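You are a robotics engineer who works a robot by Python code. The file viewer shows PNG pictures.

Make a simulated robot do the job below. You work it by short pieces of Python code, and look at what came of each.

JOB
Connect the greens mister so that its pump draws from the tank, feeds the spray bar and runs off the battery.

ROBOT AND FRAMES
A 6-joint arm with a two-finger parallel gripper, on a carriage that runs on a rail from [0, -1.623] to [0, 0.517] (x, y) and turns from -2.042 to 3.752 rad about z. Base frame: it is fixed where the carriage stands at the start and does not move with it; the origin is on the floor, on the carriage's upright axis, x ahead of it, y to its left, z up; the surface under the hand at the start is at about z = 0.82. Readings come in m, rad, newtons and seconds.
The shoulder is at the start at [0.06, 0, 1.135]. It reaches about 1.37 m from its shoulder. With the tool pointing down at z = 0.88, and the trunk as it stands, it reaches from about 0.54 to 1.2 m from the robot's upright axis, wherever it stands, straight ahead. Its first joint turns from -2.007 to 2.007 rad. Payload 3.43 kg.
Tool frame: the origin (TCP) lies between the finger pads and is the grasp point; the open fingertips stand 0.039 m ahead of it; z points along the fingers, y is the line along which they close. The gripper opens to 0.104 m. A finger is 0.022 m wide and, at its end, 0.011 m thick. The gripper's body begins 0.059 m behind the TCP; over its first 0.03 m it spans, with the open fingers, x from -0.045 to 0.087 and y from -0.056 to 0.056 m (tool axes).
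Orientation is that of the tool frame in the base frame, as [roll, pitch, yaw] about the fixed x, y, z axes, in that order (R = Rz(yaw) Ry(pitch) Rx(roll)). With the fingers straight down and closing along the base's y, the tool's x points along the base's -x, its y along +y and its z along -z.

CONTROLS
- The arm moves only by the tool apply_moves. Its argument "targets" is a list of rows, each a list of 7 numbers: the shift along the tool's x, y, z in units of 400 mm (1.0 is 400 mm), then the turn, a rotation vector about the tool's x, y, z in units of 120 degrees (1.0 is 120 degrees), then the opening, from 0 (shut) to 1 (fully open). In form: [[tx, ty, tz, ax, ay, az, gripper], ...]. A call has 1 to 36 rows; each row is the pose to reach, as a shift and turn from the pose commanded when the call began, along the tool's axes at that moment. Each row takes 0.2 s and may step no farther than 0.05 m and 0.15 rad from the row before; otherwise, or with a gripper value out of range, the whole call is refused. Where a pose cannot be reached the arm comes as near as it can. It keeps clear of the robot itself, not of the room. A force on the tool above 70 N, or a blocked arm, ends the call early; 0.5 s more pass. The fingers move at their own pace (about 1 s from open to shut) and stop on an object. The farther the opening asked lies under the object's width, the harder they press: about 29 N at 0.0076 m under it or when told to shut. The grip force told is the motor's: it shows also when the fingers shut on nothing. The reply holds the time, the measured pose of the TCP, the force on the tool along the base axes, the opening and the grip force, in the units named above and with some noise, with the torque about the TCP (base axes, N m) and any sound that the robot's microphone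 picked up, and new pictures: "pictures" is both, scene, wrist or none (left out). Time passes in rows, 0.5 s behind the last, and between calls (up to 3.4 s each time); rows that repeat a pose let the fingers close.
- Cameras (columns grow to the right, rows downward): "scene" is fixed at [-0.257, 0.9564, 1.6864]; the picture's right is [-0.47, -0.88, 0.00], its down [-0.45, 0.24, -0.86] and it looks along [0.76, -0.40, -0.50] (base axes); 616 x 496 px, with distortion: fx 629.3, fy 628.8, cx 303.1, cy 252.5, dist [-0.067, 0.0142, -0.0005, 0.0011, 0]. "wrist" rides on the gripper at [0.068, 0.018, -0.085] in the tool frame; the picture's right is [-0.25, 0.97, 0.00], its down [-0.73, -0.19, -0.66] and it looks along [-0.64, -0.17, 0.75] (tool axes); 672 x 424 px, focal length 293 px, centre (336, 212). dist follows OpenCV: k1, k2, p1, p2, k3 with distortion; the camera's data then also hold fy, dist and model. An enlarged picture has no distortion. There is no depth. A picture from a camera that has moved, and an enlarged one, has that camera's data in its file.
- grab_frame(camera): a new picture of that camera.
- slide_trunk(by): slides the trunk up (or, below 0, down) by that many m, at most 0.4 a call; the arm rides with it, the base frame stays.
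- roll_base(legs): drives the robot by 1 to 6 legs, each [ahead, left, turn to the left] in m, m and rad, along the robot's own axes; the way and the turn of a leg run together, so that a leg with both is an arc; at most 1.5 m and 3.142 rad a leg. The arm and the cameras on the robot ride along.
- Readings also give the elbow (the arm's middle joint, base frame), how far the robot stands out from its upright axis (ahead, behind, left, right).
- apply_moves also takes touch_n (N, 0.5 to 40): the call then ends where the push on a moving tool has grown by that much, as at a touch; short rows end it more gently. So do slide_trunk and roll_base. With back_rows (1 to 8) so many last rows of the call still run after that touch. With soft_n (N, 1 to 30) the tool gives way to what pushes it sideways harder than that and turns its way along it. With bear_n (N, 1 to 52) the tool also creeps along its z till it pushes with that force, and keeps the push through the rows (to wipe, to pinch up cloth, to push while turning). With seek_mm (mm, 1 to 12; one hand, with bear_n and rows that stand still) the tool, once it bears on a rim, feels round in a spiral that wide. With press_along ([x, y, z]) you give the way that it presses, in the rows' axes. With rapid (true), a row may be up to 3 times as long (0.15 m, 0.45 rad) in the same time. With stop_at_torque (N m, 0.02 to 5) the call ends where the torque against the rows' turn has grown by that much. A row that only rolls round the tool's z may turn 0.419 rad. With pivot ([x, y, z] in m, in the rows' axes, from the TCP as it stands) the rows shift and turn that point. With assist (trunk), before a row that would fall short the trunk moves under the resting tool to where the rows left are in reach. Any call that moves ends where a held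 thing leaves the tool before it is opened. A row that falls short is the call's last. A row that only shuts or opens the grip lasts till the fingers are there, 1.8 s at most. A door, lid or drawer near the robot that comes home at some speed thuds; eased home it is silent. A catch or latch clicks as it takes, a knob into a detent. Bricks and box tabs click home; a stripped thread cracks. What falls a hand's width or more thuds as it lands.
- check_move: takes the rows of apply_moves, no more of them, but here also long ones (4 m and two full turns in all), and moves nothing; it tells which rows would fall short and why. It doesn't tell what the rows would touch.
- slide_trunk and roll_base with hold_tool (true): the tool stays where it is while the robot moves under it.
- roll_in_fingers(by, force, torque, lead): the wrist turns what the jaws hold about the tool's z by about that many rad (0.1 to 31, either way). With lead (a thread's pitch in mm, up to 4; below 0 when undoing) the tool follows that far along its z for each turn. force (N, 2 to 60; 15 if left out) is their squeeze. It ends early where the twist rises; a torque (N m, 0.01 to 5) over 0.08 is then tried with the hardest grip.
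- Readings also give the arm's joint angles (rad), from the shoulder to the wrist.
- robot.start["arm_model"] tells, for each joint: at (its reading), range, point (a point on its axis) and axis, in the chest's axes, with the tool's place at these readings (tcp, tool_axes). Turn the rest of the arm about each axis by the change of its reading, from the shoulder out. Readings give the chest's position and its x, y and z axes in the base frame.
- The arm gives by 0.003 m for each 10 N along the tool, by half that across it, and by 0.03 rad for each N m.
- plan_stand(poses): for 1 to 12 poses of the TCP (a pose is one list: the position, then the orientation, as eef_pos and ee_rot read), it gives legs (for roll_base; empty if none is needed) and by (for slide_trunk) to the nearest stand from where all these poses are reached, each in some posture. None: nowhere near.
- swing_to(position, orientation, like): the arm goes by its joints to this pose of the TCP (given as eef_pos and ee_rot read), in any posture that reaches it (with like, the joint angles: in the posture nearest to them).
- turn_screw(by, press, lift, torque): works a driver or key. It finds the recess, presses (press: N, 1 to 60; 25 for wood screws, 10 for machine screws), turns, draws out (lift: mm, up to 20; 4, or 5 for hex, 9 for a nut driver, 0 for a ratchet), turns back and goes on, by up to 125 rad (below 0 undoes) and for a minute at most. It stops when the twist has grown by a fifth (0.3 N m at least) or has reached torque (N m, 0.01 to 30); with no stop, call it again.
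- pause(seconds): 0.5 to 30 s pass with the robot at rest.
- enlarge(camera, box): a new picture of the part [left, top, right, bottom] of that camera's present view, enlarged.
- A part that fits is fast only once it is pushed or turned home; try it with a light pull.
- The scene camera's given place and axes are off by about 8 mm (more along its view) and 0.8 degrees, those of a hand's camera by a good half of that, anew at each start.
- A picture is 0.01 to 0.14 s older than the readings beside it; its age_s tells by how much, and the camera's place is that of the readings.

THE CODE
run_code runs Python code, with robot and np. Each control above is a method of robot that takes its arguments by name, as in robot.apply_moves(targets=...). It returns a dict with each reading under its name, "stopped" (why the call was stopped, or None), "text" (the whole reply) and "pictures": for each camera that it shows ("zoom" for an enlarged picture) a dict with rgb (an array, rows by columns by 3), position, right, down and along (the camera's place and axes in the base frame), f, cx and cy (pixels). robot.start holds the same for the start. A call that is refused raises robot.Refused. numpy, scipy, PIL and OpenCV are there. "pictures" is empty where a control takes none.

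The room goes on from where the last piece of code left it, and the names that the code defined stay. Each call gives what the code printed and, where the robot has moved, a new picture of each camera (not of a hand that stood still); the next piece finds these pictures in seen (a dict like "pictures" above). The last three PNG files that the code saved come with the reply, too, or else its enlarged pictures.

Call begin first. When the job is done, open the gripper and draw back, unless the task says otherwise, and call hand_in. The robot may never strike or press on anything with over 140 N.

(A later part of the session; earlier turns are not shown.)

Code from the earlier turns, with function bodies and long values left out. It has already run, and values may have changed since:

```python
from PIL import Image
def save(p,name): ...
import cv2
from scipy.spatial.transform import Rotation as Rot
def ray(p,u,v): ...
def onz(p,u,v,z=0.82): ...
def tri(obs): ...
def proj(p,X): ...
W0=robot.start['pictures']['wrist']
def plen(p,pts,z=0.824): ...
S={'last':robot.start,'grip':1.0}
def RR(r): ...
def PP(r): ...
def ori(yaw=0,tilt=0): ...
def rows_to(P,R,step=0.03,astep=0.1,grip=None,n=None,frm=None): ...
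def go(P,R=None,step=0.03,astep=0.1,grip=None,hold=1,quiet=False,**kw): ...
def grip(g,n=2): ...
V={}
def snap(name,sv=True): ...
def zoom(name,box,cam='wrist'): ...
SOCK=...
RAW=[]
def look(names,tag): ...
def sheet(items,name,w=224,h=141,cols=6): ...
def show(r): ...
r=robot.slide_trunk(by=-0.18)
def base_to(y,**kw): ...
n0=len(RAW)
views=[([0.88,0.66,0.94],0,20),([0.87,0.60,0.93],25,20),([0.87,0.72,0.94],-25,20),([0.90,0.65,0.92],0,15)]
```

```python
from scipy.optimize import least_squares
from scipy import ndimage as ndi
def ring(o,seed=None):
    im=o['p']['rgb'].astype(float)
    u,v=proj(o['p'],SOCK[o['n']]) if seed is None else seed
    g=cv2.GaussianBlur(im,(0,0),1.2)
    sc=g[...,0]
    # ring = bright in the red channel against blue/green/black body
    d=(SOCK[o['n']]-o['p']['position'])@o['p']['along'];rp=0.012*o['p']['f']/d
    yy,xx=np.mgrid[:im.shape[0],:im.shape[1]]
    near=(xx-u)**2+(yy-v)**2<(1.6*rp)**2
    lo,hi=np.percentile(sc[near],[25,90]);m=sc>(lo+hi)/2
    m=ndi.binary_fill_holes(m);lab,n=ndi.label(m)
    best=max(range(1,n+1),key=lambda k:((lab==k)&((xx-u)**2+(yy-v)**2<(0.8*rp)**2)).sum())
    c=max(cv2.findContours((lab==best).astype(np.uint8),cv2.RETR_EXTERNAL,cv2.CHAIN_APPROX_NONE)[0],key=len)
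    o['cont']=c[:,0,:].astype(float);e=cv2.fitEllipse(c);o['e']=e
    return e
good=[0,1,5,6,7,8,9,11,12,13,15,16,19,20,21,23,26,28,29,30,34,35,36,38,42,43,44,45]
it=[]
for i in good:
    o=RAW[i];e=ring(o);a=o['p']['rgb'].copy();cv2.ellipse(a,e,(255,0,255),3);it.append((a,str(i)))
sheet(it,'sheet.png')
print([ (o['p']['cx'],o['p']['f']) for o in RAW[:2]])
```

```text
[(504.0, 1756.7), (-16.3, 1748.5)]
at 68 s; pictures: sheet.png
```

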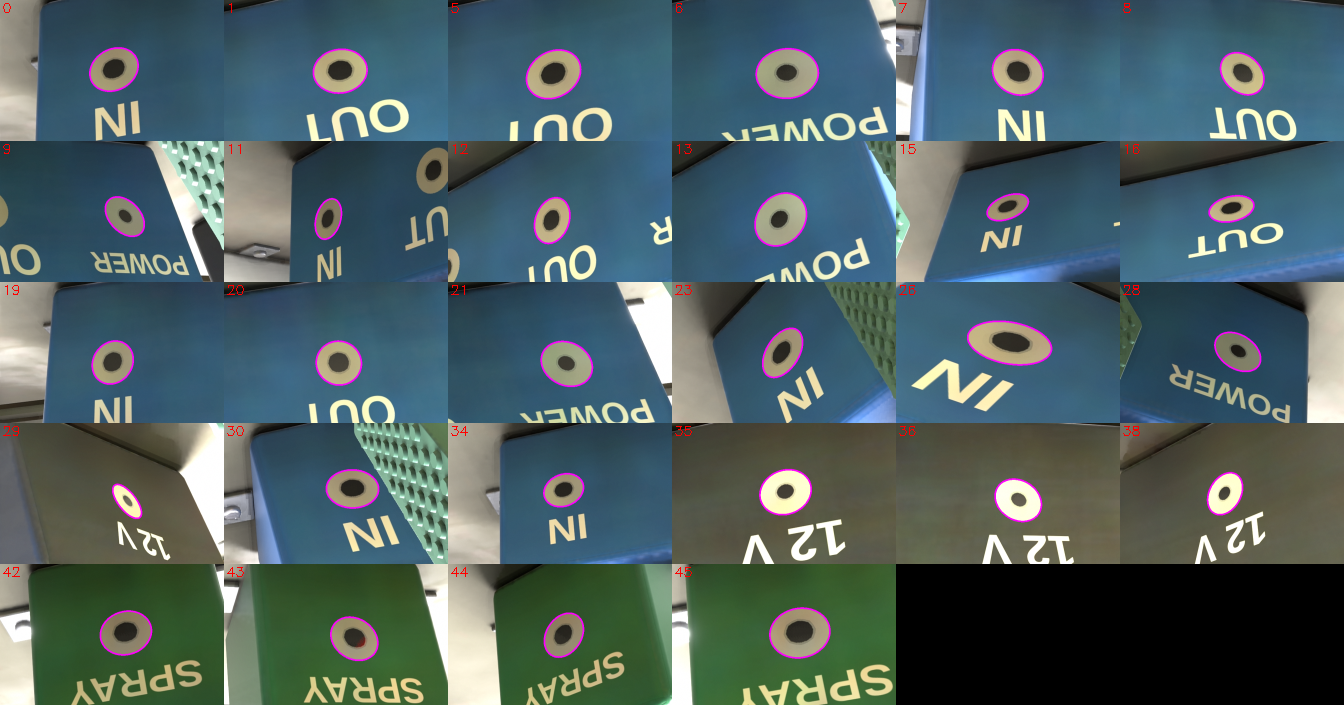

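```python
def Cm(p):
    M=np.array([p['right'],p['down'],p['along']]).T
    U,_,Vt=np.linalg.svd(M);return U@Vt
# nominal mount from all samples
tags={o['tag']:o for o in RAW}
MT=np.mean([o['R'].T@(o['p']['position']-o['P']) for o in tags.values()],0)
MR=Rot.from_matrix([o['R'].T@Cm(o['p']) for o in tags.values()]).mean().as_matrix()
print(MT,np.std([o['R'].T@(o['p']['position']-o['P']) for o in tags.values()],0));print(MR.T)
def fix(p,cal):
    C=Cm(p);C2=C@Rot.from_rotvec(cal[3:6]).as_matrix();q=dict(p)
    q['position']=p['position']+C@cal[:3];q['right'],q['down'],q['along']=C2.T
    if len(cal)>6:q['f']=p['f']*(1+cal[6])
    return q
names=['IN','OUT','POWER','BAT','SPRAY']
def res(x,idx,names,ncal):
    cal=x[:ncal];out=[]
    for i in idx:
        o=RAW[i];k=names.index(o['n']);X=x[ncal+3*k:ncal+3*k+3];q=fix(o['p'],cal)
        t=np.linspace(0,2*np.pi,24,endpoint=False)
        pts=np.array([proj(q,X+0.0115*np.array([0,np.cos(a),np.sin(a)])) for a in t])
        c=np.array(cv2.fitEllipse(pts.astype(np.float32))[0])
        off=np.round(c-proj(q,X),1) if 'off' not in o else o['off'];o['off']=off
        d=(X-q['position'])@q['along']
        out+=list((proj(q,X)+off-np.array(o['e'][0]))*d/q['f']*1000)
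    out+=list(cal[:3]/0.004*0.3)+list(cal[3:6]/0.008*0.3)
    return np.array(out)
for ncal in (6,7):
    x0=np.r_[np.zeros(ncal),np.concatenate([SOCK[n] for n in names])]
    s=least_squares(res,x0,args=(good,names,ncal),x_scale=0.001)
    print('cal',s.x[:ncal],'rms mm',np.sqrt(np.mean(s.fun[:-6]**2)));print(s.x[ncal:].reshape(-1,3))
    print('sd',np.sqrt(np.diag(np.linalg.inv(s.jac.T@s.jac)))[:ncal+3]*np.sqrt(np.mean(s.fun[:-6]**2)))
    if ncal==6: s6=s;print(np.round(s.fun[:-6].reshape(-1,2).T,2))
```

```text
[ 0.068   0.0177 -0.0852] [0.0008 0.0007 0.001 ]
[[-0.2528  0.9675 -0.0002]
 [-0.7291 -0.1906 -0.6573]
 [-0.636  -0.1661  0.7536]]
cal [-0.0008 -0.0047  0.0077  0.0087 -0.     -0.0049] rms mm 0.4523414701119022
[[0.9786 0.0759 0.8623]
 [0.979  0.1454 0.8628]
 [0.9794 0.2156 0.8626]
 [0.9798 0.4255 0.8616]
 [0.9798 0.6645 0.8623]]
sd [0.0009 0.0014 0.0009 0.0029 0.0032 0.0016 0.0004 0.0004 0.0013]
[[-0.35 -0.61  0.21  0.08  0.43  0.31  0.42 -0.09 -0.21 -0.22  0.64  0.57 -0.2  -0.35 -0.17 -0.49 -0.68 -0.57  0.05  0.05  0.42  0.    0.23  0.46
  -0.14 -0.02  0.03  0.19]
 [-0.33  0.09 -0.21 -0.25  0.02  0.39  0.26 -0.52 -0.17 -0.41 -0.15  0.15 -0.55 -0.07 -0.19 -0.41  0.04  0.58 -0.12  0.73  1.05  0.54 -1.66  1.18
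   0.01 -0.16  0.15 -0.01]]
cal [-0.0027 -0.0051 -0.0006  0.0054  0.007  -0.0046  0.0377] rms mm 0.41980040729826473
[[0.9792 0.0756 0.8622]
 [0.9792 0.1451 0.8629]
 [0.9795 0.2154 0.8628]
 [0.9802 0.4252 0.8616]
 [0.9798 0.6642 0.8625]]
sd [0.001  0.0013 0.0027 0.0028 0.0036 0.0015 0.0117 0.0004 0.0004 0.0012]
at 68 s; pictures: none, as the robot has not moved
```

```python
CAL=s6.x[:6].copy()
for k,n in enumerate(names): SOCK[n]=s6.x[6+3*k:9+3*k].copy()
def toolpose(p):
    R=Cm(p)@MR.T;return p['position']-R@MT,R
def overlay(p,ptsT,name,cal=None):
    P,R=toolpose(p);a=p['rgb'].copy()
    for X in ptsT:
        for q,c in ((p,(255,0,0)),(fix(p,CAL if cal is None else cal),(0,0,255))):
            u,v=proj(q,P+R@np.array(X));cv2.circle(a,(int(round(u)),int(round(v))),3,c,-1)
    Image.fromarray(a).save(name)
pts=[[sx*0.011,sy*0.052,0.039] for sx in(-1,0,1) for sy in (-1,1)]
p=zoom('f1',[150,140,290,228]);overlay(p,pts,'f1.png')
p=zoom('f2',[410,85,550,173]);overlay(p,pts,'f2.png')
zoom('p1z',[235,140,425,260]);
```

```text
at 68 s; pictures: f1.png, f2.png, p1z.png
```

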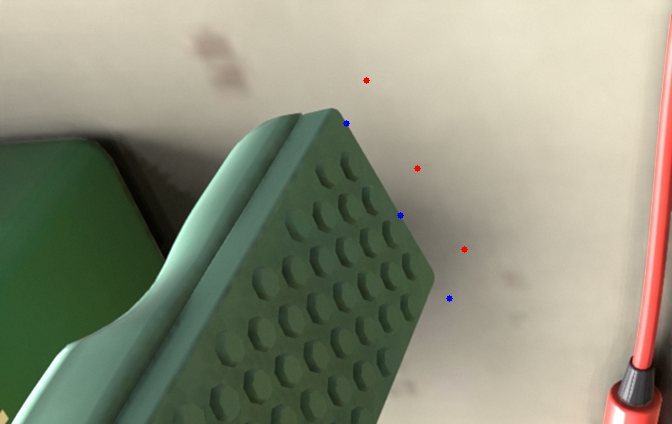

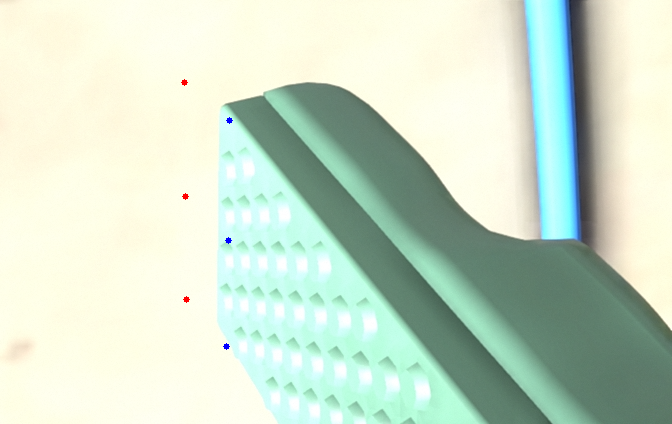

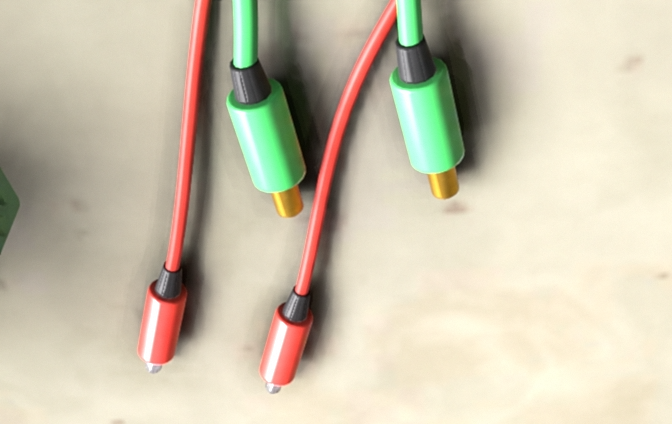

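```python
FO=[(V['f1'],[0.011,-0.052,0.039],(336,107)),(V['f1'],[-0.011,-0.052,0.039],(436,278)),(V['f2'],[0.011,0.052,0.039],(222,103)),(V['f2'],[-0.011,0.052,0.039],(218,325))]
def res2(x,idx,names,ncal,w=1.0):
    r=list(res(x,idx,names,ncal))
    for p,X,uv in FO:
        P,R=toolpose(p);q=fix(p,x[:ncal]);Xw=P+R@np.array(X)
        r+=list((proj(q,Xw)-uv)*((Xw-q['position'])@q['along'])/q['f']*1000*w)
    return np.array(r)
for ncal in (7,6):
    x0=np.r_[np.zeros(ncal),np.concatenate([SOCK[n] for n in names])]
    s=least_squares(res2,x0,args=(good,names,ncal),x_scale=0.001)
    print('cal',s.x[:ncal],'rms mm',np.sqrt(np.mean(s.fun[:-14]**2)),s.fun[-8:]);print(s.x[ncal:].reshape(-1,3))
CAL=s.x[:6].copy()
for k,n in enumerate(names): SOCK[n]=s.x[6+3*k:9+3*k].copy()
def zoomat(name,X,half=0.06):
    p=robot.grab_frame(camera='wrist')['pictures']['wrist'];q=fix(p,CAL)
    u,v=proj(q,X);d=(np.array(X)-q['position'])@q['along'];hw=min(330,max(56,half*q['f']/d));hh=hw*424/672
    l=min(max(0,u-hw),672-2*hw);t=min(max(0,v-hh),424-2*hh)
    return zoom(name,[int(l),int(t),int(l+2*hw),int(t+2*hh)])
go([0.82,0.68,0.94],ori(100,-12),hold=3)
zoomat('p2z',[0.83,0.68,0.83],0.1)
go([0.80,0.66,0.94],ori(10,-5),hold=3)
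zoomat('p3z',[0.83,0.68,0.83],0.1);
```

```text
cal [ 0.0005 -0.0028  0.0081  0.0107 -0.0028 -0.0055 -0.0055] rms mm 0.4807079235153544 [ 0.2772 -0.0478  0.7358  0.4883 -0.357  -0.1658 -0.1722  0.3903]
[[0.9789 0.0763 0.864 ]
 [0.9793 0.1459 0.8644]
 [0.9795 0.216  0.8643]
 [0.9799 0.4259 0.8632]
 [0.9798 0.665  0.8641]]
cal [ 0.0003 -0.0028  0.0071  0.0105 -0.0019 -0.0054] rms mm 0.47827029750195854 [ 0.4381 -0.0311  0.8453  0.4684 -0.458  -0.0379 -0.2565  0.4326]
[[0.979  0.0763 0.864 ]
 [0.9794 0.1458 0.8644]
 [0.9795 0.216  0.8643]
 [0.98   0.4259 0.8632]
 [0.9799 0.665  0.8641]]
pos [0.8203 0.6797 0.9397] rot [-3.14  -0.214 -1.399] F [0.5, -0.1, 0.2] T [-0.01, 0.02, 0.01] gap 0.1039 gf 0.1 q [-0.307, 0.639, 0.0, 1.778, -0.307, 0.775, -1.213] stop: None
   !! mean force: [-0.13, -0.1, -0.39]
pos [0.7985 0.6593 0.9403] rot [ 3.137 -0.088 -2.959] F [0.1, 0.2, 0.6] T [-0.03, 0.01, -0.04] gap 0.1039 gf 0.0 q [-0.227, 0.623, 0.0, 1.801, 0.012, 0.805, 0.033] stop: None
   !! mean force: [-0.26, -0.43, -0.37]
at 74 s; pictures: scene, wrist, p2z.png, p3z.png
```

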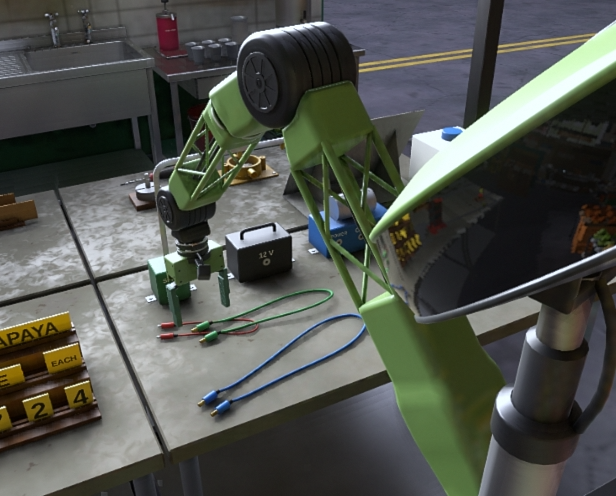

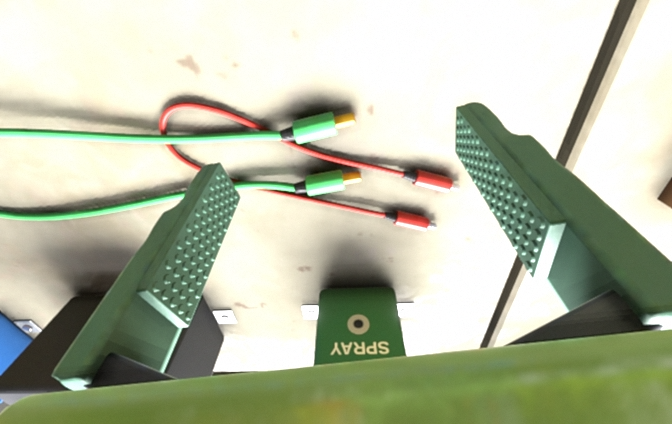

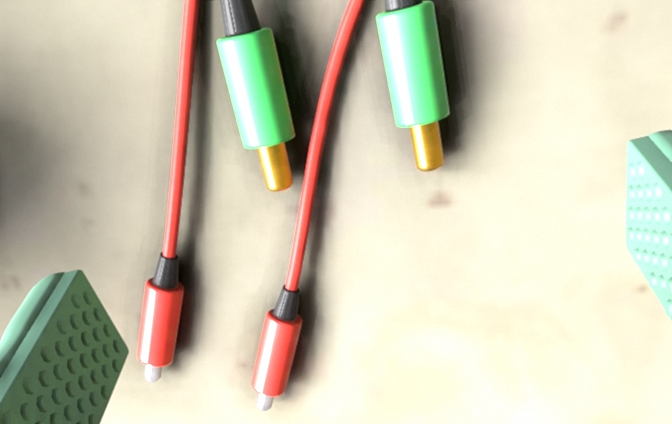

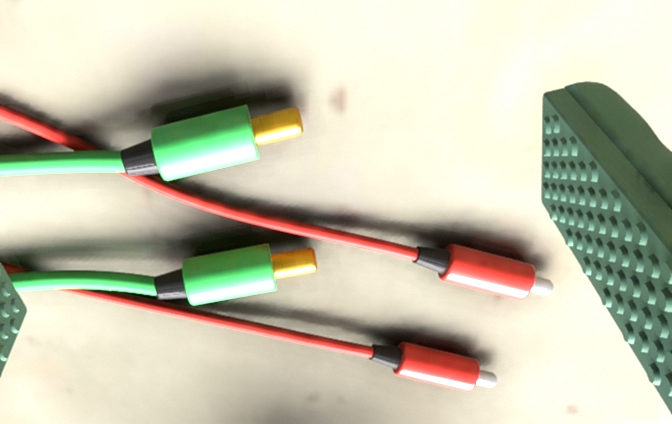

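```python
q1,q2,q3=[fix(V[n],CAL) for n in('p1z','p2z','p3z')]
print('stain',tri([(q1,456,208),(q2,439,199),(q3,338,99)]))
print('g2 tip',tri([(q1,445,190),(q2,429,164),(q3,301,121)]))
print('g1 tip',tri([(q1,290,208),(q2,279,184),(q3,316,260)]))
print('r2 tip',tri([(q1,273,390),(q2,264,407),(q3,552,288)]))
print('r1 tip',tri([(q1,154,370),(q2,152,379),(q3,496,380)]))
for n,a in dict(g2front=(254,132),g2back=(158,153),g2tip=(301,121),g2boot=(122,161),g2sideA=(200,114),g2sideB=(212,170),g2pinA=(275,112),g2pinB=(280,140),g1front=(273,267),g1back=(186,282),g1tip=(316,260)).items(): print(n,onz(q3,*a,0.829))
for n,a in dict(r2front=(533,282),r2back=(447,263),r2tip=(553,288),r2A=(494,254),r2B=(486,289),r1front=(477,375),r1back=(400,358),r1tip=(497,380)).items(): print(n,onz(q3,*a,0.827))
```

```text
stain (array([0.7996, 0.6808, 0.8154]), [0.0009, 0.0006, 0.0013])
g2 tip (array([0.803 , 0.6693, 0.8216]), [0.0009, 0.0009, 0.0018])
g1 tip (array([0.8484, 0.6725, 0.8214]), [0.0012, 0.0008, 0.0019])
r2 tip (array([0.8636, 0.7504, 0.8214]), [0.0013, 0.0006, 0.0016])
r1 tip (array([0.9021, 0.7372, 0.8214]), [0.0012, 0.0002, 0.0012])
g2front [0.8044 0.6568 0.829 ]
g2back [0.8087 0.629  0.829 ]
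g2tip [0.8022 0.6701 0.829 ]
g2boot [0.8104 0.6182 0.829 ]
g2sideA [0.7984 0.6423 0.829 ]
g2sideB [0.8147 0.6439 0.829 ]
g2pinA [0.7992 0.663  0.829 ]
g2pinB [0.8071 0.664  0.829 ]
g1front [0.8477 0.6597 0.829 ]
g1back [0.8516 0.6315 0.829 ]
g1tip [0.846  0.6733 0.829 ]
r2front [0.8593 0.7426 0.827 ]
r2back [0.8507 0.7146 0.827 ]
r2tip [0.8619 0.7493 0.827 ]
r2A [0.8483 0.729  0.827 ]
r2B [0.861 0.728 0.827]
r1front [0.8964 0.729  0.827 ]
r1back [0.8874 0.7017 0.827 ]
r1tip [0.899  0.7363 0.827 ]
at 74 s; pictures: none, as the robot has not moved
```

```python
go([0.73,0.66,0.90],ori(100,0),grip=0.2,hold=3)
p=snap('f3',False)
pts=[[sx*0.011,sy*S['last']['finger_gap']/2,0.039] for sx in(-1,0,1) for sy in (-1,1)]
p=zoom('f3',[250,90,440,210]);overlay(p,pts,'f3.png')
go([0.73,0.66,0.875],ori(100,0),hold=1)
r=go([0.73,0.66,0.848],ori(100,0),step=0.002,touch_n=2.5)
p=snap('t',False);print(toolpose(p))
go(PP(r)+[0,0,0.03])
```

```text
pos [0.7309 0.6582 0.9015] rot [-3.139  0.    -1.401] F [-0.3, 0.2, 0.1] T [0.01, 0.03, 0.0] gap 0.0213 gf 0.2 q [-0.253, 0.581, 0.0, 2.026, 0.0, 0.531, -1.492] stop: None
   !! mean force: [-0.2, -0.06, -0.18]
pos [0.7295 0.6594 0.8717] rot [ 3.138 -0.003 -1.398] F [-0.2, -0.2, 0.5] T [0.0, 0.0, 0.0] gap 0.0213 gf 0.2 q [-0.253, 0.618, 0.0, 2.04, -0.009, 0.487, -1.489] stop: None
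pos [0.7319 0.6619 0.85  ] rot [-3.14   0.002 -1.395] F [0.6, 0.0, 0.0] T [-0.02, 0.03, -0.02] gap 0.0213 gf 0.0 q [-0.255, 0.646, 0.0, 2.049, 0.005, 0.445, -1.499] stop: None
(array([0.7301, 0.6634, 0.8504]), array([[ 0.1754, -0.9845,  0.0019],
       [-0.9845, -0.1754,  0.0027],
       [-0.0023, -0.0023, -1.    ]]))
pos [0.733  0.6628 0.8787] rot [-3.14   0.004 -1.395] F [-0.2, -0.9, 0.4] T [0.0, 0.01, 0.02] gap 0.0213 gf 0.1 q [-0.255, 0.609, 0.0, 2.033, 0.005, 0.496, -1.499] stop: None
at 82 s; pictures: scene, wrist, f3.png
```

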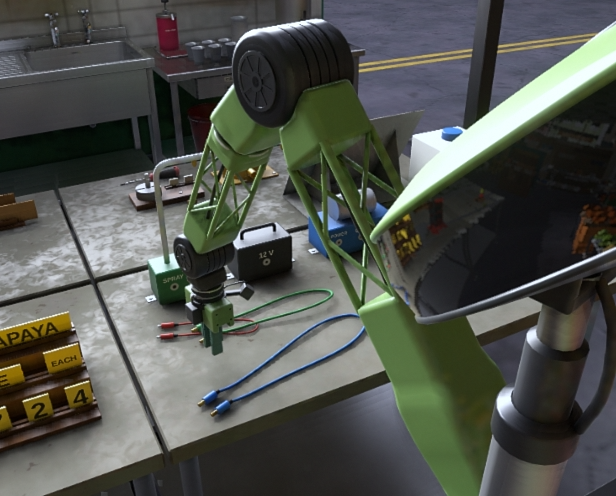

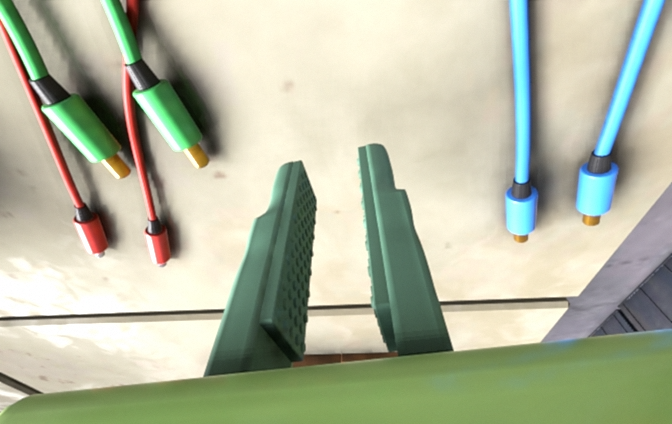

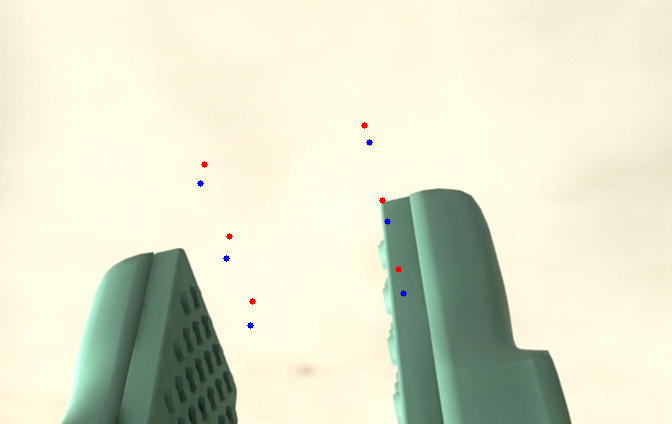

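```python
def raytool(p,u,v):
    P,R=toolpose(p);o,d=ray(fix(p,CAL),u,v);return R.T@(o-P),R.T@d
def onx(p,u,v,x):
    o,d=raytool(p,u,v);return o+d*(x-o[0])/d[0]
def ony(p,u,v,y):
    o,d=raytool(p,u,v);return o+d*(y-o[1])/d[1]
print(onx(V['f3'],182,249,0.011),onx(V['f3'],382,201,0.011),onx(V['f3'],236,392,-0.011))
print(onx(V['f1'],336,107,0.011),onx(V['f2'],222,103,0.011))
go([0.73,0.66,0.853],ori(100,0),hold=1)
r=go([0.73,0.66,0.832],ori(100,0),step=0.001,touch_n=2.5)
p=snap('t',False);print(toolpose(p))
r=robot.pause(seconds=0.6);show(r)
go(PP(r)+[0,0,0.03])
```

```text
[ 0.011  -0.0114  0.0234] [0.011  0.0115 0.0239] [-0.011  -0.0119  0.0246]
[ 0.011  -0.0525  0.0392] [0.011  0.0523 0.0387]
pos [0.7285 0.6603 0.8547] rot [ 3.139 -0.004 -1.394] F [0.4, -0.9, 0.4] T [-0.04, 0.0, 0.01] gap 0.0213 gf 0.1 q [-0.255, 0.641, 0.0, 2.051, -0.009, 0.454, -1.487] stop: None
pos [0.7286 0.6593 0.844 ] rot [ 3.137 -0.004 -1.396] F [-0.6, 0.7, 0.8] T [0.01, 0.04, 0.04] gap 0.0213 gf 0.0 q [-0.255, 0.653, 0.0, 2.056, -0.009, 0.438, -1.487] stop: stopped in row 12: the force on the tool changed by as much as was asked; the commanded pose now lies on the row's line, as far along as the tool got
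   !! stopped in row 12: the force on the tool changed by as much as was asked; the commanded pose now lies on the row's line, as far along as the tool got
(array([0.7275, 0.66  , 0.8444]), array([[ 0.1733, -0.9849, -0.0027],
       [-0.9849, -0.1733, -0.0047],
       [ 0.0042,  0.0035, -1.    ]]))
pos [0.7283 0.6591 0.8453] rot [ 3.137 -0.004 -1.396] F [0.1, 0.6, 0.2] T [0.0, 0.0, 0.03] gap 0.0213 gf 0.1 q [-0.253, 0.651, 0.0, 2.056, -0.009, 0.436, -1.487] stop: None
   !! mean force: [-0.1, 0.07, 0.22]
pos [0.7274 0.6578 0.8753] rot [ 3.137 -0.004 -1.396] F [0.1, 0.9, -0.1] T [-0.01, -0.03, -0.05] gap 0.0213 gf 0.1 q [-0.253, 0.611, 0.0, 2.044, -0.009, 0.49, -1.489] stop: None
at 88 s; pictures: scene, wrist
```

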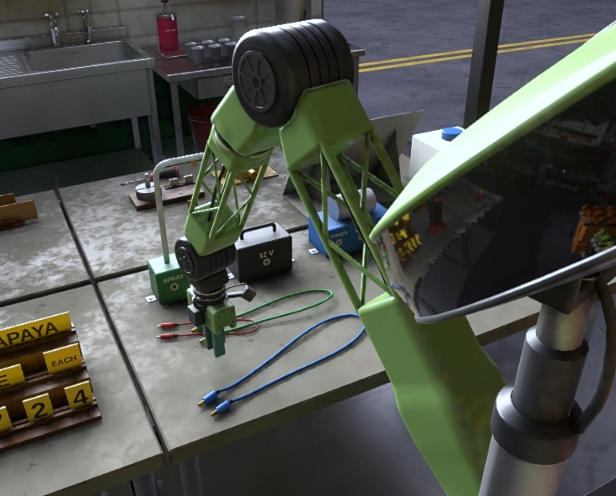

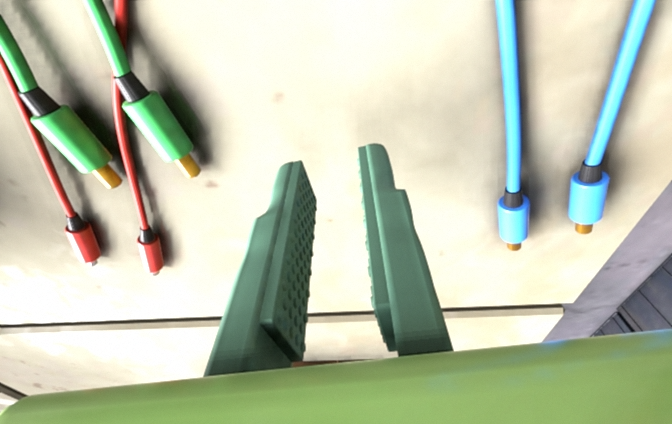

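```python
go([0.73,0.66,0.851],ori(100,0),hold=1)
r=go([0.73,0.66,0.836],ori(100,0),step=0.001,touch_n=5)
p=snap('t',False);print(toolpose(p))
r=robot.pause(seconds=0.6);show(r)
go(PP(r)+[0,0,0.05])
it=[]
for g in (0.12,0.3,0.4):
    grip(g,3);p=zoom('g%d'%(g*100),[230,110,440,242]);
```

```text
pos [0.7309 0.6619 0.8536] rot [-3.138  0.002 -1.397] F [0.1, 0.2, 0.0] T [0.01, 0.0, -0.02] gap 0.0213 gf 0.1 q [-0.255, 0.644, 0.0, 2.049, 0.005, 0.447, -1.499] stop: None
pos [0.7306 0.6603 0.8452] rot [-3.138  0.002 -1.397] F [0.0, -0.2, 0.3] T [0.04, 0.03, 0.0] gap 0.0213 gf 0.0 q [-0.253, 0.653, 0.0, 2.056, 0.005, 0.431, -1.501] stop: stopped in row 9: the force on the tool changed by as much as was asked; the commanded pose now lies on the row's line, as far along as the tool got
   !! stopped in row 9: the force on the tool changed by as much as was asked; the commanded pose now lies on the row's line, as far along as the tool got
(array([0.7296, 0.6612, 0.8442]), array([[ 0.1718, -0.9851, -0.    ],
       [-0.9851, -0.1718,  0.001 ],
       [-0.001 , -0.0001, -1.    ]]))
pos [0.7306 0.6618 0.8452] rot [-3.138  0.002 -1.397] F [0.3, -0.7, 0.4] T [-0.02, 0.0, 0.0] gap 0.0213 gf 0.0 q [-0.255, 0.653, 0.0, 2.054, 0.005, 0.433, -1.499] stop: None
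   !! mean force: [-0.25, -0.4, -0.08]
pos [0.7314 0.6622 0.8931] rot [-3.138  0.002 -1.397] F [0.4, -0.2, -0.3] T [-0.01, 0.0, -0.01] gap 0.0213 gf 0.0 q [-0.257, 0.592, 0.0, 2.026, 0.005, 0.522, -1.497] stop: None
pos [0.7312 0.6622 0.8934] rot [-3.137  0.002 -1.397] F [0.0, -0.6, -0.7] T [0.04, 0.01, -0.01] gap 0.0121 gf 0.1 q [-0.257, 0.592, 0.0, 2.026, 0.005, 0.522, -1.497] stop: None
   !! mean force: [0.29, 0.07, 0.1]
pos [0.7312 0.6622 0.8934] rot [-3.137  0.002 -1.397] F [-0.1, -0.3, 0.5] T [-0.02, 0.0, 0.0] gap 0.0313 gf 0.1 q [-0.257, 0.592, 0.0, 2.026, 0.005, 0.522, -1.497] stop: None
   !! mean force: [0.09, -0.28, -0.16]
pos [0.7312 0.6622 0.8934] rot [-3.137  0.002 -1.397] F [0.1, 0.4, 0.6] T [0.01, -0.03, 0.02] gap 0.0411 gf 0.0 q [-0.257, 0.592, 0.0, 2.026, 0.005, 0.522, -1.497] stop: None
   !! mean force: [0.08, 0.16, -0.02]
at 96 s; pictures: scene, wrist, g12.png, g30.png, g40.png
```

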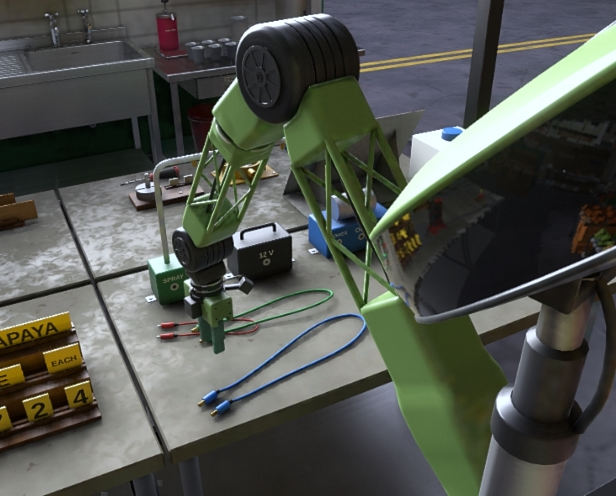

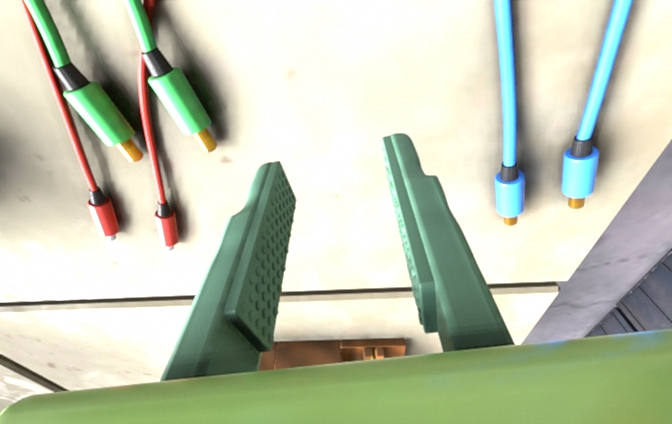

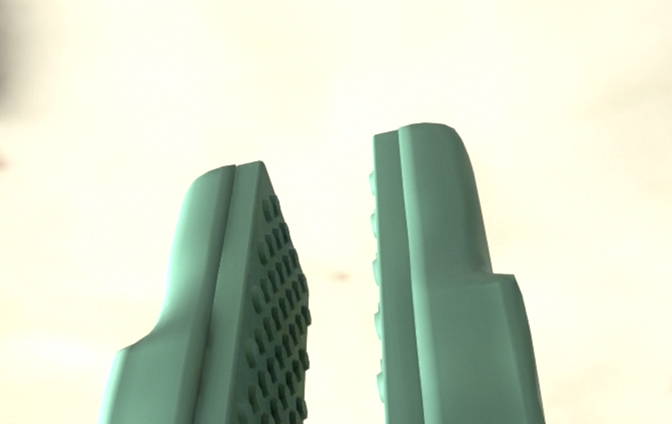

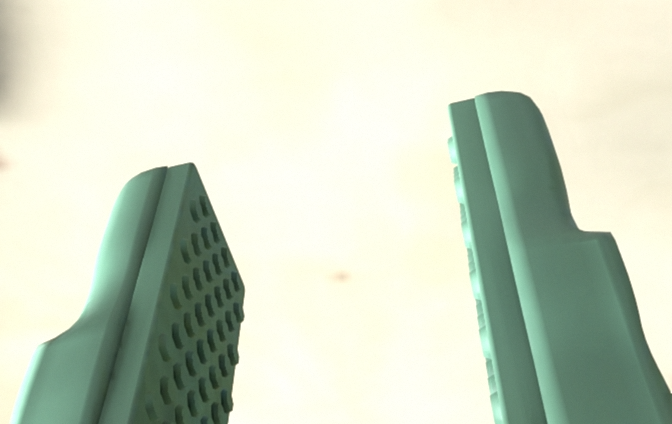

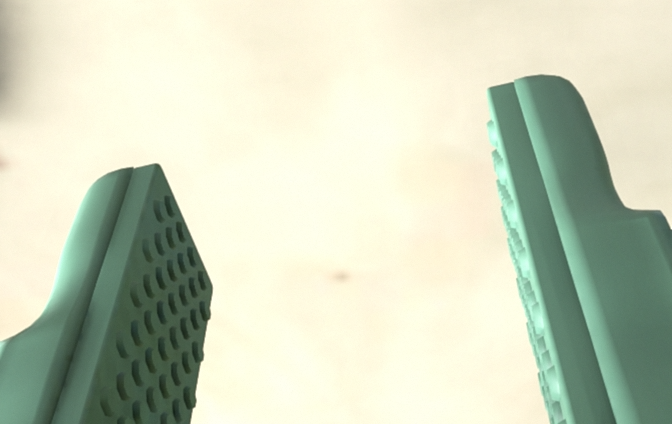

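```python
for n,a,b in (('g12',(262,161),(374,136)),('g30',(192,163),(449,104)),('g40',(158,164),(488,89))):
    print(n,onx(V[n],*a,0.011),onx(V[n],*b,0.011))
p=zoomat('p4z',[0.83,0.66,0.83],0.06)
q4=fix(p,CAL)
for X in ([0.803,0.6693,0.8216],[0.8022,0.6701,0.829],[0.7996,0.6808,0.8154],onz(q3,338,99,0.82)):
    print(X,proj(q4,X),proj(q1,X),proj(q2,X),proj(q3,X))
```

```text
g12 [ 0.011  -0.007   0.0218] [0.011  0.007  0.0217]
g30 [ 0.011  -0.0165  0.0253] [0.011  0.0164 0.0254]
g40 [ 0.011  -0.0214  0.0271] [0.011  0.0213 0.0269]
[0.803, 0.6693, 0.8216] [517.6258 227.4335] [443.2238 192.9622] [425.9813 165.3329] [297.5674 115.8231]
[0.8022, 0.6701, 0.829] [510.2899 250.0661] [447.762  210.8918] [429.7837 173.0042] [301.0854 121.1444]
[0.7996, 0.6808, 0.8154] [563.2132 262.7654] [454.3618 210.4399] [436.9218 198.6729] [336.1929  94.8146]
[0.7995 0.681  0.82  ] [557.566  275.1045] [455.9034 220.5019] [438.1229 202.7975] [338.  99.]
at 96 s; pictures: p4z.png
```

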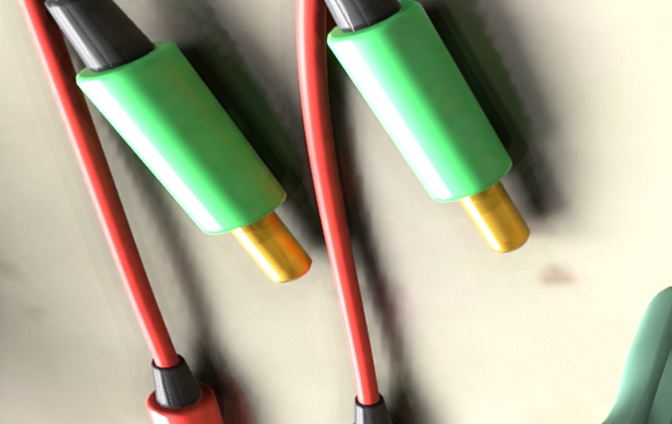

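```python
def onplane(p,u,v,ax,val):
    o,d=ray(p,u,v);return o+d*(val-o[ax])/d[ax]
for i in (3,18,25):
    o=RAW[i];g=cv2.GaussianBlur(o['p']['rgb'].astype(float).sum(2),(0,0),5)
    u0,v0={3:(207,217),18:(285,200),25:(307,235)}[i]
    sub=g[v0-30:v0+30,u0-30:u0+30];m=sub<sub.min()+0.3*(np.median(sub)-sub.min());c=ndi.center_of_mass(m);o['c']=(u0-30+c[1],v0-30+c[0])
    print(o['c'],onplane(fix(o['p'],CAL),*o['c'],0,0.9795))
a2=fix(V['a2'],CAL);a1=fix(V['a1'],CAL)
print('pump top',onplane(a2,272,252,0,0.9795),'pump bottom',onplane(a2,277,165,0,0.9795))
c7=fix(V['c7'],CAL)
print('bat top',onplane(c7,371,342,0,0.9795))
# motor silhouette rays (front-lower tangent / rear-upper tangent)
for nm,p,uv in (('a2 low',a2,(410,250)),('a2 up',a2,(430,341)),('a1 low',a1,(400,226)),('a1 up',a1,(410,287)),('W0 up',fix(W0,CAL),(392,279)),('W0 low',fix(W0,CAL),(388,241))):
    o,d=ray(p,*uv);print(nm,o[[0,2]],d[[0,2]]/np.linalg.norm(d[[0,2]]))
def circ(x):
    out=[]
    for p,uv,sg in ((a2,(430,341),1),(a1,(410,287),1),(fix(W0,CAL),(392,279),1),(fix(W0,CAL),(388,241),-1)):
        o,d=ray(p,*uv);o=o[[0,2]];d=d[[0,2]]/np.linalg.norm(d[[0,2]]);n=np.array([-d[1],d[0]])
        out.append((o-x[:2])@n-sg*x[2])
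    return out
s=least_squares(circ,[1.03,0.93,0.03]);print(s.x,s.fun)
print('red2',[onz(q3,*a,0.822)[:2] for a in ((80,146),(130,178),(200,205),(270,226),(350,243),(415,254))])
print('red1',[onz(q3,*a,0.822)[:2] for a in ((20,270),(80,293),(200,316),(300,337),(372,352))])
for n,a in dict(g2front=(478,186),g2back=(375,22),g2tip=(511,243),g1front=(248,217),g1back=(122,60),g1tip=(293,273)).items(): print(n,onz(q4,*a,0.8285))
print('red2',[onz(q4,*a,0.822)[:2] for a in ((311,0),(313,100),(333,220),(355,330))])
```

```text
(np.float64(204.36582914572864), np.float64(216.77688442211056)) [ 0.9795 -0.1956  0.863 ]
(np.float64(286.42436974789916), np.float64(198.2752100840336)) [ 0.9795 -0.1977  0.8605]
(np.float64(305.4659400544959), np.float64(236.4032697547684)) [ 0.9795 -0.1956  0.862 ]
pump top [0.9795 0.0435 0.9053] pump bottom [0.9795 0.0453 0.8223]
bat top [0.9795 0.2868 0.954 ]
a2 low [0.7916 0.9935] [ 0.9338 -0.3579]
a2 up [0.7916 0.9935] [ 0.9962 -0.087 ]
a1 low [0.7139 1.0529] [ 0.9001 -0.4358]
a1 up [0.7139 1.0529] [ 0.9685 -0.249 ]
W0 up [0.6316 1.2679] [ 0.8089 -0.588 ]
W0 low [0.6316 1.2679] [ 0.7299 -0.6836]
[1.0278 0.9403 0.0318] [ 0.0006 -0.0009  0.0003  0.    ]
red2 [array([0.8076, 0.6049]), array([0.8184, 0.6179]), array([0.8285, 0.6381]), array([0.8369, 0.6594]), array([0.8444, 0.6845]), array([0.8496, 0.7054])]
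red1 [array([0.8478, 0.5758]), array([0.8578, 0.5939]), array([0.8693, 0.6333]), array([0.88  , 0.6673]), array([0.888 , 0.6926])]
g2front [0.8037 0.6576 0.8285]
g2back [0.8094 0.6298 0.8285]
g2tip [0.8018 0.6689 0.8285]
g1front [0.8478 0.6604 0.8285]
g1back [0.8528 0.6324 0.8285]
g1tip [0.8457 0.6722 0.8285]
red2 [array([0.822 , 0.6274]), array([0.8297, 0.6429]), array([0.8374, 0.6651]), array([0.8452, 0.6897])]
at 96 s; pictures: none, as the robot has not moved
```

```python
SOCK['TANK']=np.array([0.9795,-0.196,0.8635])
def tipz(gap): return np.interp(gap,[0,0.012,0.021,0.031,0.041,0.104],[0.0195,0.0218,0.0236,0.0254,0.027,0.039])
def tcp_for(tip,R,gap): return np.array(tip)-R[:,2]*tipz(gap)
def rel(d=(0,0,0),rv=(0,0,0),step=0.02,astep=0.1,grip=None,hold=1,quiet=False,**kw):
    P,R=PP(S['last']),RR(S['last'])
    return go(P+np.array(d),Rot.from_rotvec(rv).as_matrix()@R,step=step,astep=astep,grip=grip,hold=hold,quiet=quiet,**kw)
def hd(yaw): return np.array([np.cos(np.radians(yaw)),np.sin(np.radians(yaw)),0])
R=ori(100,20)
go([0.79,0.66,0.90],R,grip=0.27)
go(tcp_for([0.8014,0.672,0.848],R,0.028),R,hold=3)
zoomat('h1',[0.805,0.655,0.829],0.05);
```

```text
pos [0.7914 0.6605 0.9   ] rot [-3.14   0.349 -1.394] F [0.3, 0.5, 0.4] T [0.02, -0.03, -0.02] gap 0.028 gf 0.0 q [-0.136, 0.649, 0.0, 1.899, 0.567, 0.688, -2.073] stop: None
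pos [0.8019 0.6635 0.8742] rot [-3.141  0.349 -1.393] F [0.0, 0.1, -0.3] T [0.01, 0.04, 0.03] gap 0.028 gf 0.0 q [-0.138, 0.691, 0.0, 1.883, 0.583, 0.668, -2.093] stop: None
   !! mean force: [0.38, -0.11, -0.04]
at 99 s; pictures: scene, wrist, h1.png
```

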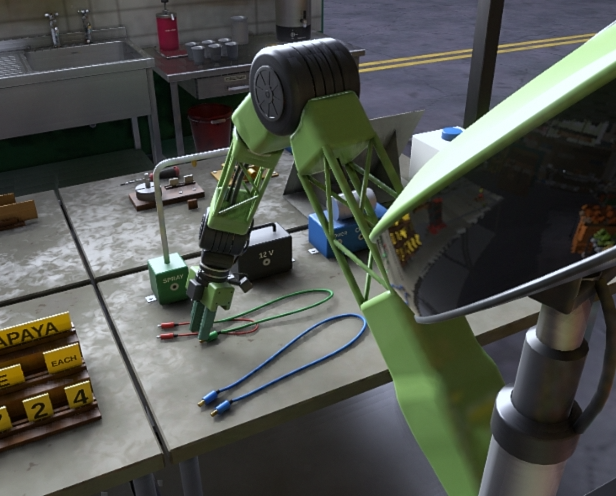

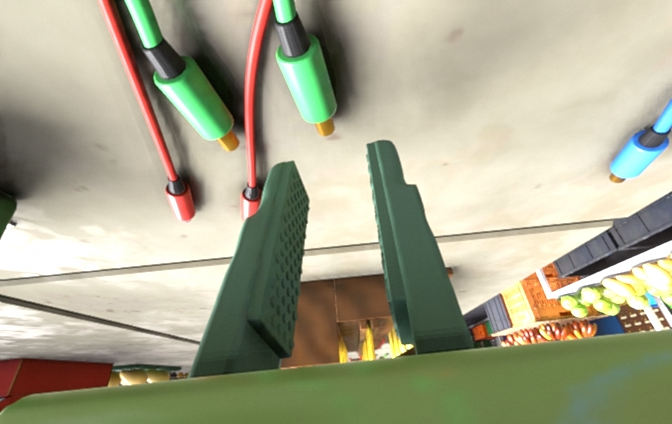

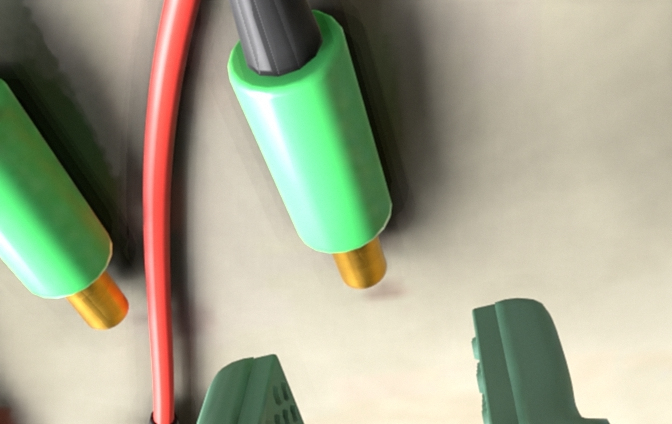

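```python
from scipy.spatial import ConvexHull
def projN(p,X):
    d=np.atleast_2d(X)-p['position'];z=d@p['along']
    return np.c_[p['cx']+p['f']*(d@p['right'])/z,p['cy']+p.get('fy',p['f'])*(d@p['down'])/z]
def circle3(c,a,r,n=48):
    a=a/np.linalg.norm(a);e1=np.cross(a,[0.01,0.02,1]);e1/=np.linalg.norm(e1);e2=np.cross(a,e1);t=np.linspace(0,2*np.pi,n,endpoint=False)
    return c+r*(np.outer(np.cos(t),e1)+np.outer(np.sin(t),e2))
def hull(q,c0,c1,r):
    a=c1-c0;P=projN(q,np.r_[circle3(c0,a,r),circle3(c1,a,r)]);return P[ConvexHull(P).vertices]
def sdist(H,pts):
    E=np.roll(H,-1,0)-H;N=np.c_[E[:,1],-E[:,0]];N/=np.linalg.norm(N,axis=1)[:,None]+1e-12
    return ((pts[:,None,:]-H[None])*N[None]).sum(2).max(1)
def cmask(rgb,col):
    h=cv2.cvtColor(cv2.GaussianBlur(rgb,(0,0),0.8),cv2.COLOR_RGB2HSV).astype(int);H,Sa,Va=h[...,0],h[...,1],h[...,2]
    if col=='green': m=(H>45)&(H<85)&(Sa>35)&(Va>90)
    if col=='gold': m=(H>8)&(H<32)&(Sa>110)&(Va>60)
    if col=='blue': m=(H>85)&(H<120)&(Sa>60)&(Va>110)
    if col=='red': m=((H<8)|(H>170))&(Sa>70)&(Va>90)
    return m
def blob(rgb,col,seed,op=5):
    m=cmask(rgb,col).astype(np.uint8);m=cv2.morphologyEx(m,cv2.MORPH_CLOSE,np.ones((5,5),np.uint8));m=cv2.morphologyEx(m,cv2.MORPH_OPEN,np.ones((op,op),np.uint8))
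    lab,n=ndi.label(m);k=lab[int(seed[1]),int(seed[0])]
    if k==0:
        idx=ndi.distance_transform_edt(lab==0,return_distances=False,return_indices=True);k=lab[idx[0][int(seed[1]),int(seed[0])],idx[1][int(seed[1]),int(seed[0])]]
    c=max(cv2.findContours((lab==k).astype(np.uint8),cv2.RETR_EXTERNAL,cv2.CHAIN_APPROX_NONE)[0],key=len)[:,0,:].astype(float)
    ok=(c[:,0]>1)&(c[:,0]<rgb.shape[1]-2)&(c[:,1]>1)&(c[:,1]<rgb.shape[0]-2)
    return c[ok]
def axis(yaw,pitch=0):
    y,p=np.radians([yaw,pitch]);return np.array([np.cos(y)*np.cos(p),np.sin(y)*np.cos(p),np.sin(p)])
def drawplug(p,F,a,D,name,extra=()):
    q=fix(p,CAL);im=p['rgb'].copy()
    for H in (hull(q,F-a*D['Lb'],F,D['rb']),hull(q,F,F+a*D['Lp'],D['rp'])): cv2.polylines(im,[np.round(H*16).astype(np.int32)],True,(255,0,255),1,cv2.LINE_AA,4)
    for c in extra:
        for u,v in c[::4]: cv2.circle(im,(int(u),int(v)),1,(0,0,255),-1)
    Image.fromarray(im).save(name);return im
for n,sb,sp in (('p3z',(205,140),(280,125)),('p4z',(420,100),(495,220)),('p2z',(412,60),(428,150)),('h1',(310,160),(360,265))):
    p=V[n];q=fix(p,CAL);cb=blob(p['rgb'],'green',sb);cp=blob(p['rgb'],'gold',sp)
    def f(x):
        F=np.array([x[0],x[1],0.82+x[3]]);a=axis(x[2])
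        return np.r_[sdist(hull(q,F-a*x[4],F,x[3]),cb),sdist(hull(q,F-a*0.01,F+a*x[6],x[5]),cp)]
    s=least_squares(f,[0.804,0.657,100,0.0085,0.029,0.004,0.013],x_scale=[.001,.001,1,.001,.001,.001,.001],loss='cauchy',f_scale=1.0)
    x=s.x;print(n,x,np.median(abs(s.fun)))
    drawplug(p,np.array([x[0],x[1],0.82+x[3]]),axis(x[2]),dict(rb=x[3],Lb=x[4],rp=x[5],Lp=x[6]),'o_'+n+'.png',(cb,cp))
```

```text
p3z [ 0.8039  0.6554 98.3471  0.0051  0.0277  0.0025  0.0145] 0.640490934676281
p4z [ 0.8043  0.6575 99.8836  0.0058  0.0272  0.0029  0.0128] 0.8099437988060103
p2z [ 0.8016  0.6563 95.8062  0.0045  0.0291  0.0024  0.013 ] 0.6887172162939699
h1 [ 0.8028  0.6596 98.5955  0.0059  0.0285  0.0025  0.0114] 4.331514693272956
at 99 s; pictures: o_p4z.png, o_p2z.png, o_h1.png
```

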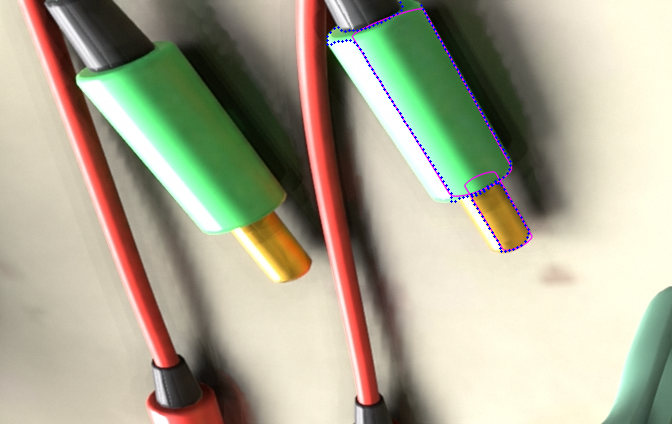

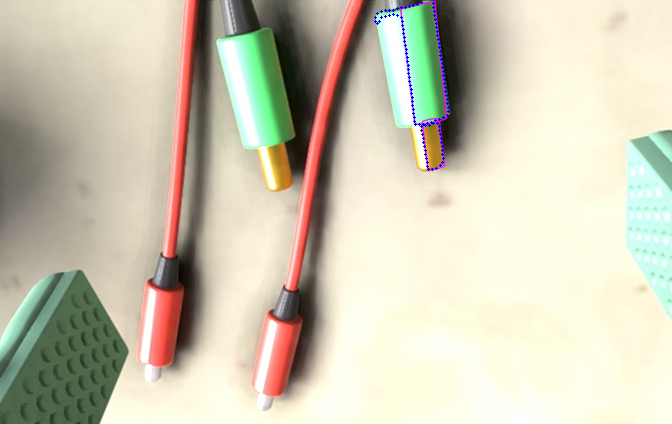

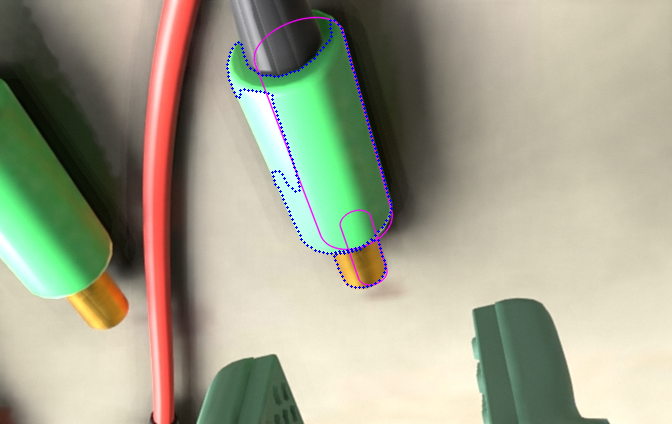

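```python
def fit_table(name,cb,cp,x0,D=None,out=True):
    p=V[name];q=fix(p,CAL);cb=np.array(cb,float);cp=np.array(cp,float)
    def un(x):
        d=D if D else dict(rb=x[3],Lb=x[4],rp=x[5],Lp=x[6])
        return np.array([x[0],x[1],0.82+d['rb']]),axis(x[2]),d
    def f(x):
        F,a,d=un(x);return np.r_[sdist(hull(q,F-a*d['Lb'],F,d['rb']),cb),sdist(hull(q,F-a*0.01,F+a*d['Lp'],d['rp']),cp)]
    s=least_squares(f,x0,x_scale=[.001,.001,1,.001,.001,.001,.001][:len(x0)])
    F,a,d=un(s.x);P,R=toolpose(p);print(name,s.x,'res',np.round(abs(s.fun).max(),1),'tool F',R.T@(F-P),'a',R.T@a)
    if out: drawplug(p,F,a,d,'o_'+name+'.png')
    return F,a,d
x0=[0.804,0.657,100,0.0085,0.029,0.004,0.013]
fit_table('h1',[(228,67),(240,105),(270,178),(297,238),(330,253),(370,241),(392,210),(375,140),(347,38),(325,13)],[(335,260),(343,280),(362,289),(382,280),(386,266),(381,243)],x0)
fit_table('p4z',[(327,38),(370,105),(428,192),(450,202),(490,187),(512,163),(470,93),(425,13)],[(462,205),(488,245),(505,252),(522,246),(529,231),(503,186)],x0)
fit_table('p3z',[(152,130),(200,117),(245,105),(252,122),(259,155),(210,169),(165,180),(154,155)],[(255,118),(295,108),(302,121),(300,135),(260,146)],x0);
```

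```text
h1 [ 0.8043  0.6565 99.4469  0.0078  0.0261  0.0038  0.0121] res 1.7 tool F [ 0.0229 -0.0015  0.0406] a [-0.9401 -0.0098  0.3408]
p4z [  0.8047   0.6572 101.3178   0.0074   0.0413   0.0039   0.0125] res 1.0 tool F [ 0.0194 -0.0702  0.0671] a [-0.9998  0.021   0.0038]
p3z [ 0.805   0.6563 99.8128  0.0074  0.0275  0.0038  0.0142] res 1.1 tool F [-0.0147 -0.0053  0.1118] a [-0.0098  0.9999  0.0054]
at 99 s; pictures: o_h1.png, o_p4z.png, o_p3z.png
```

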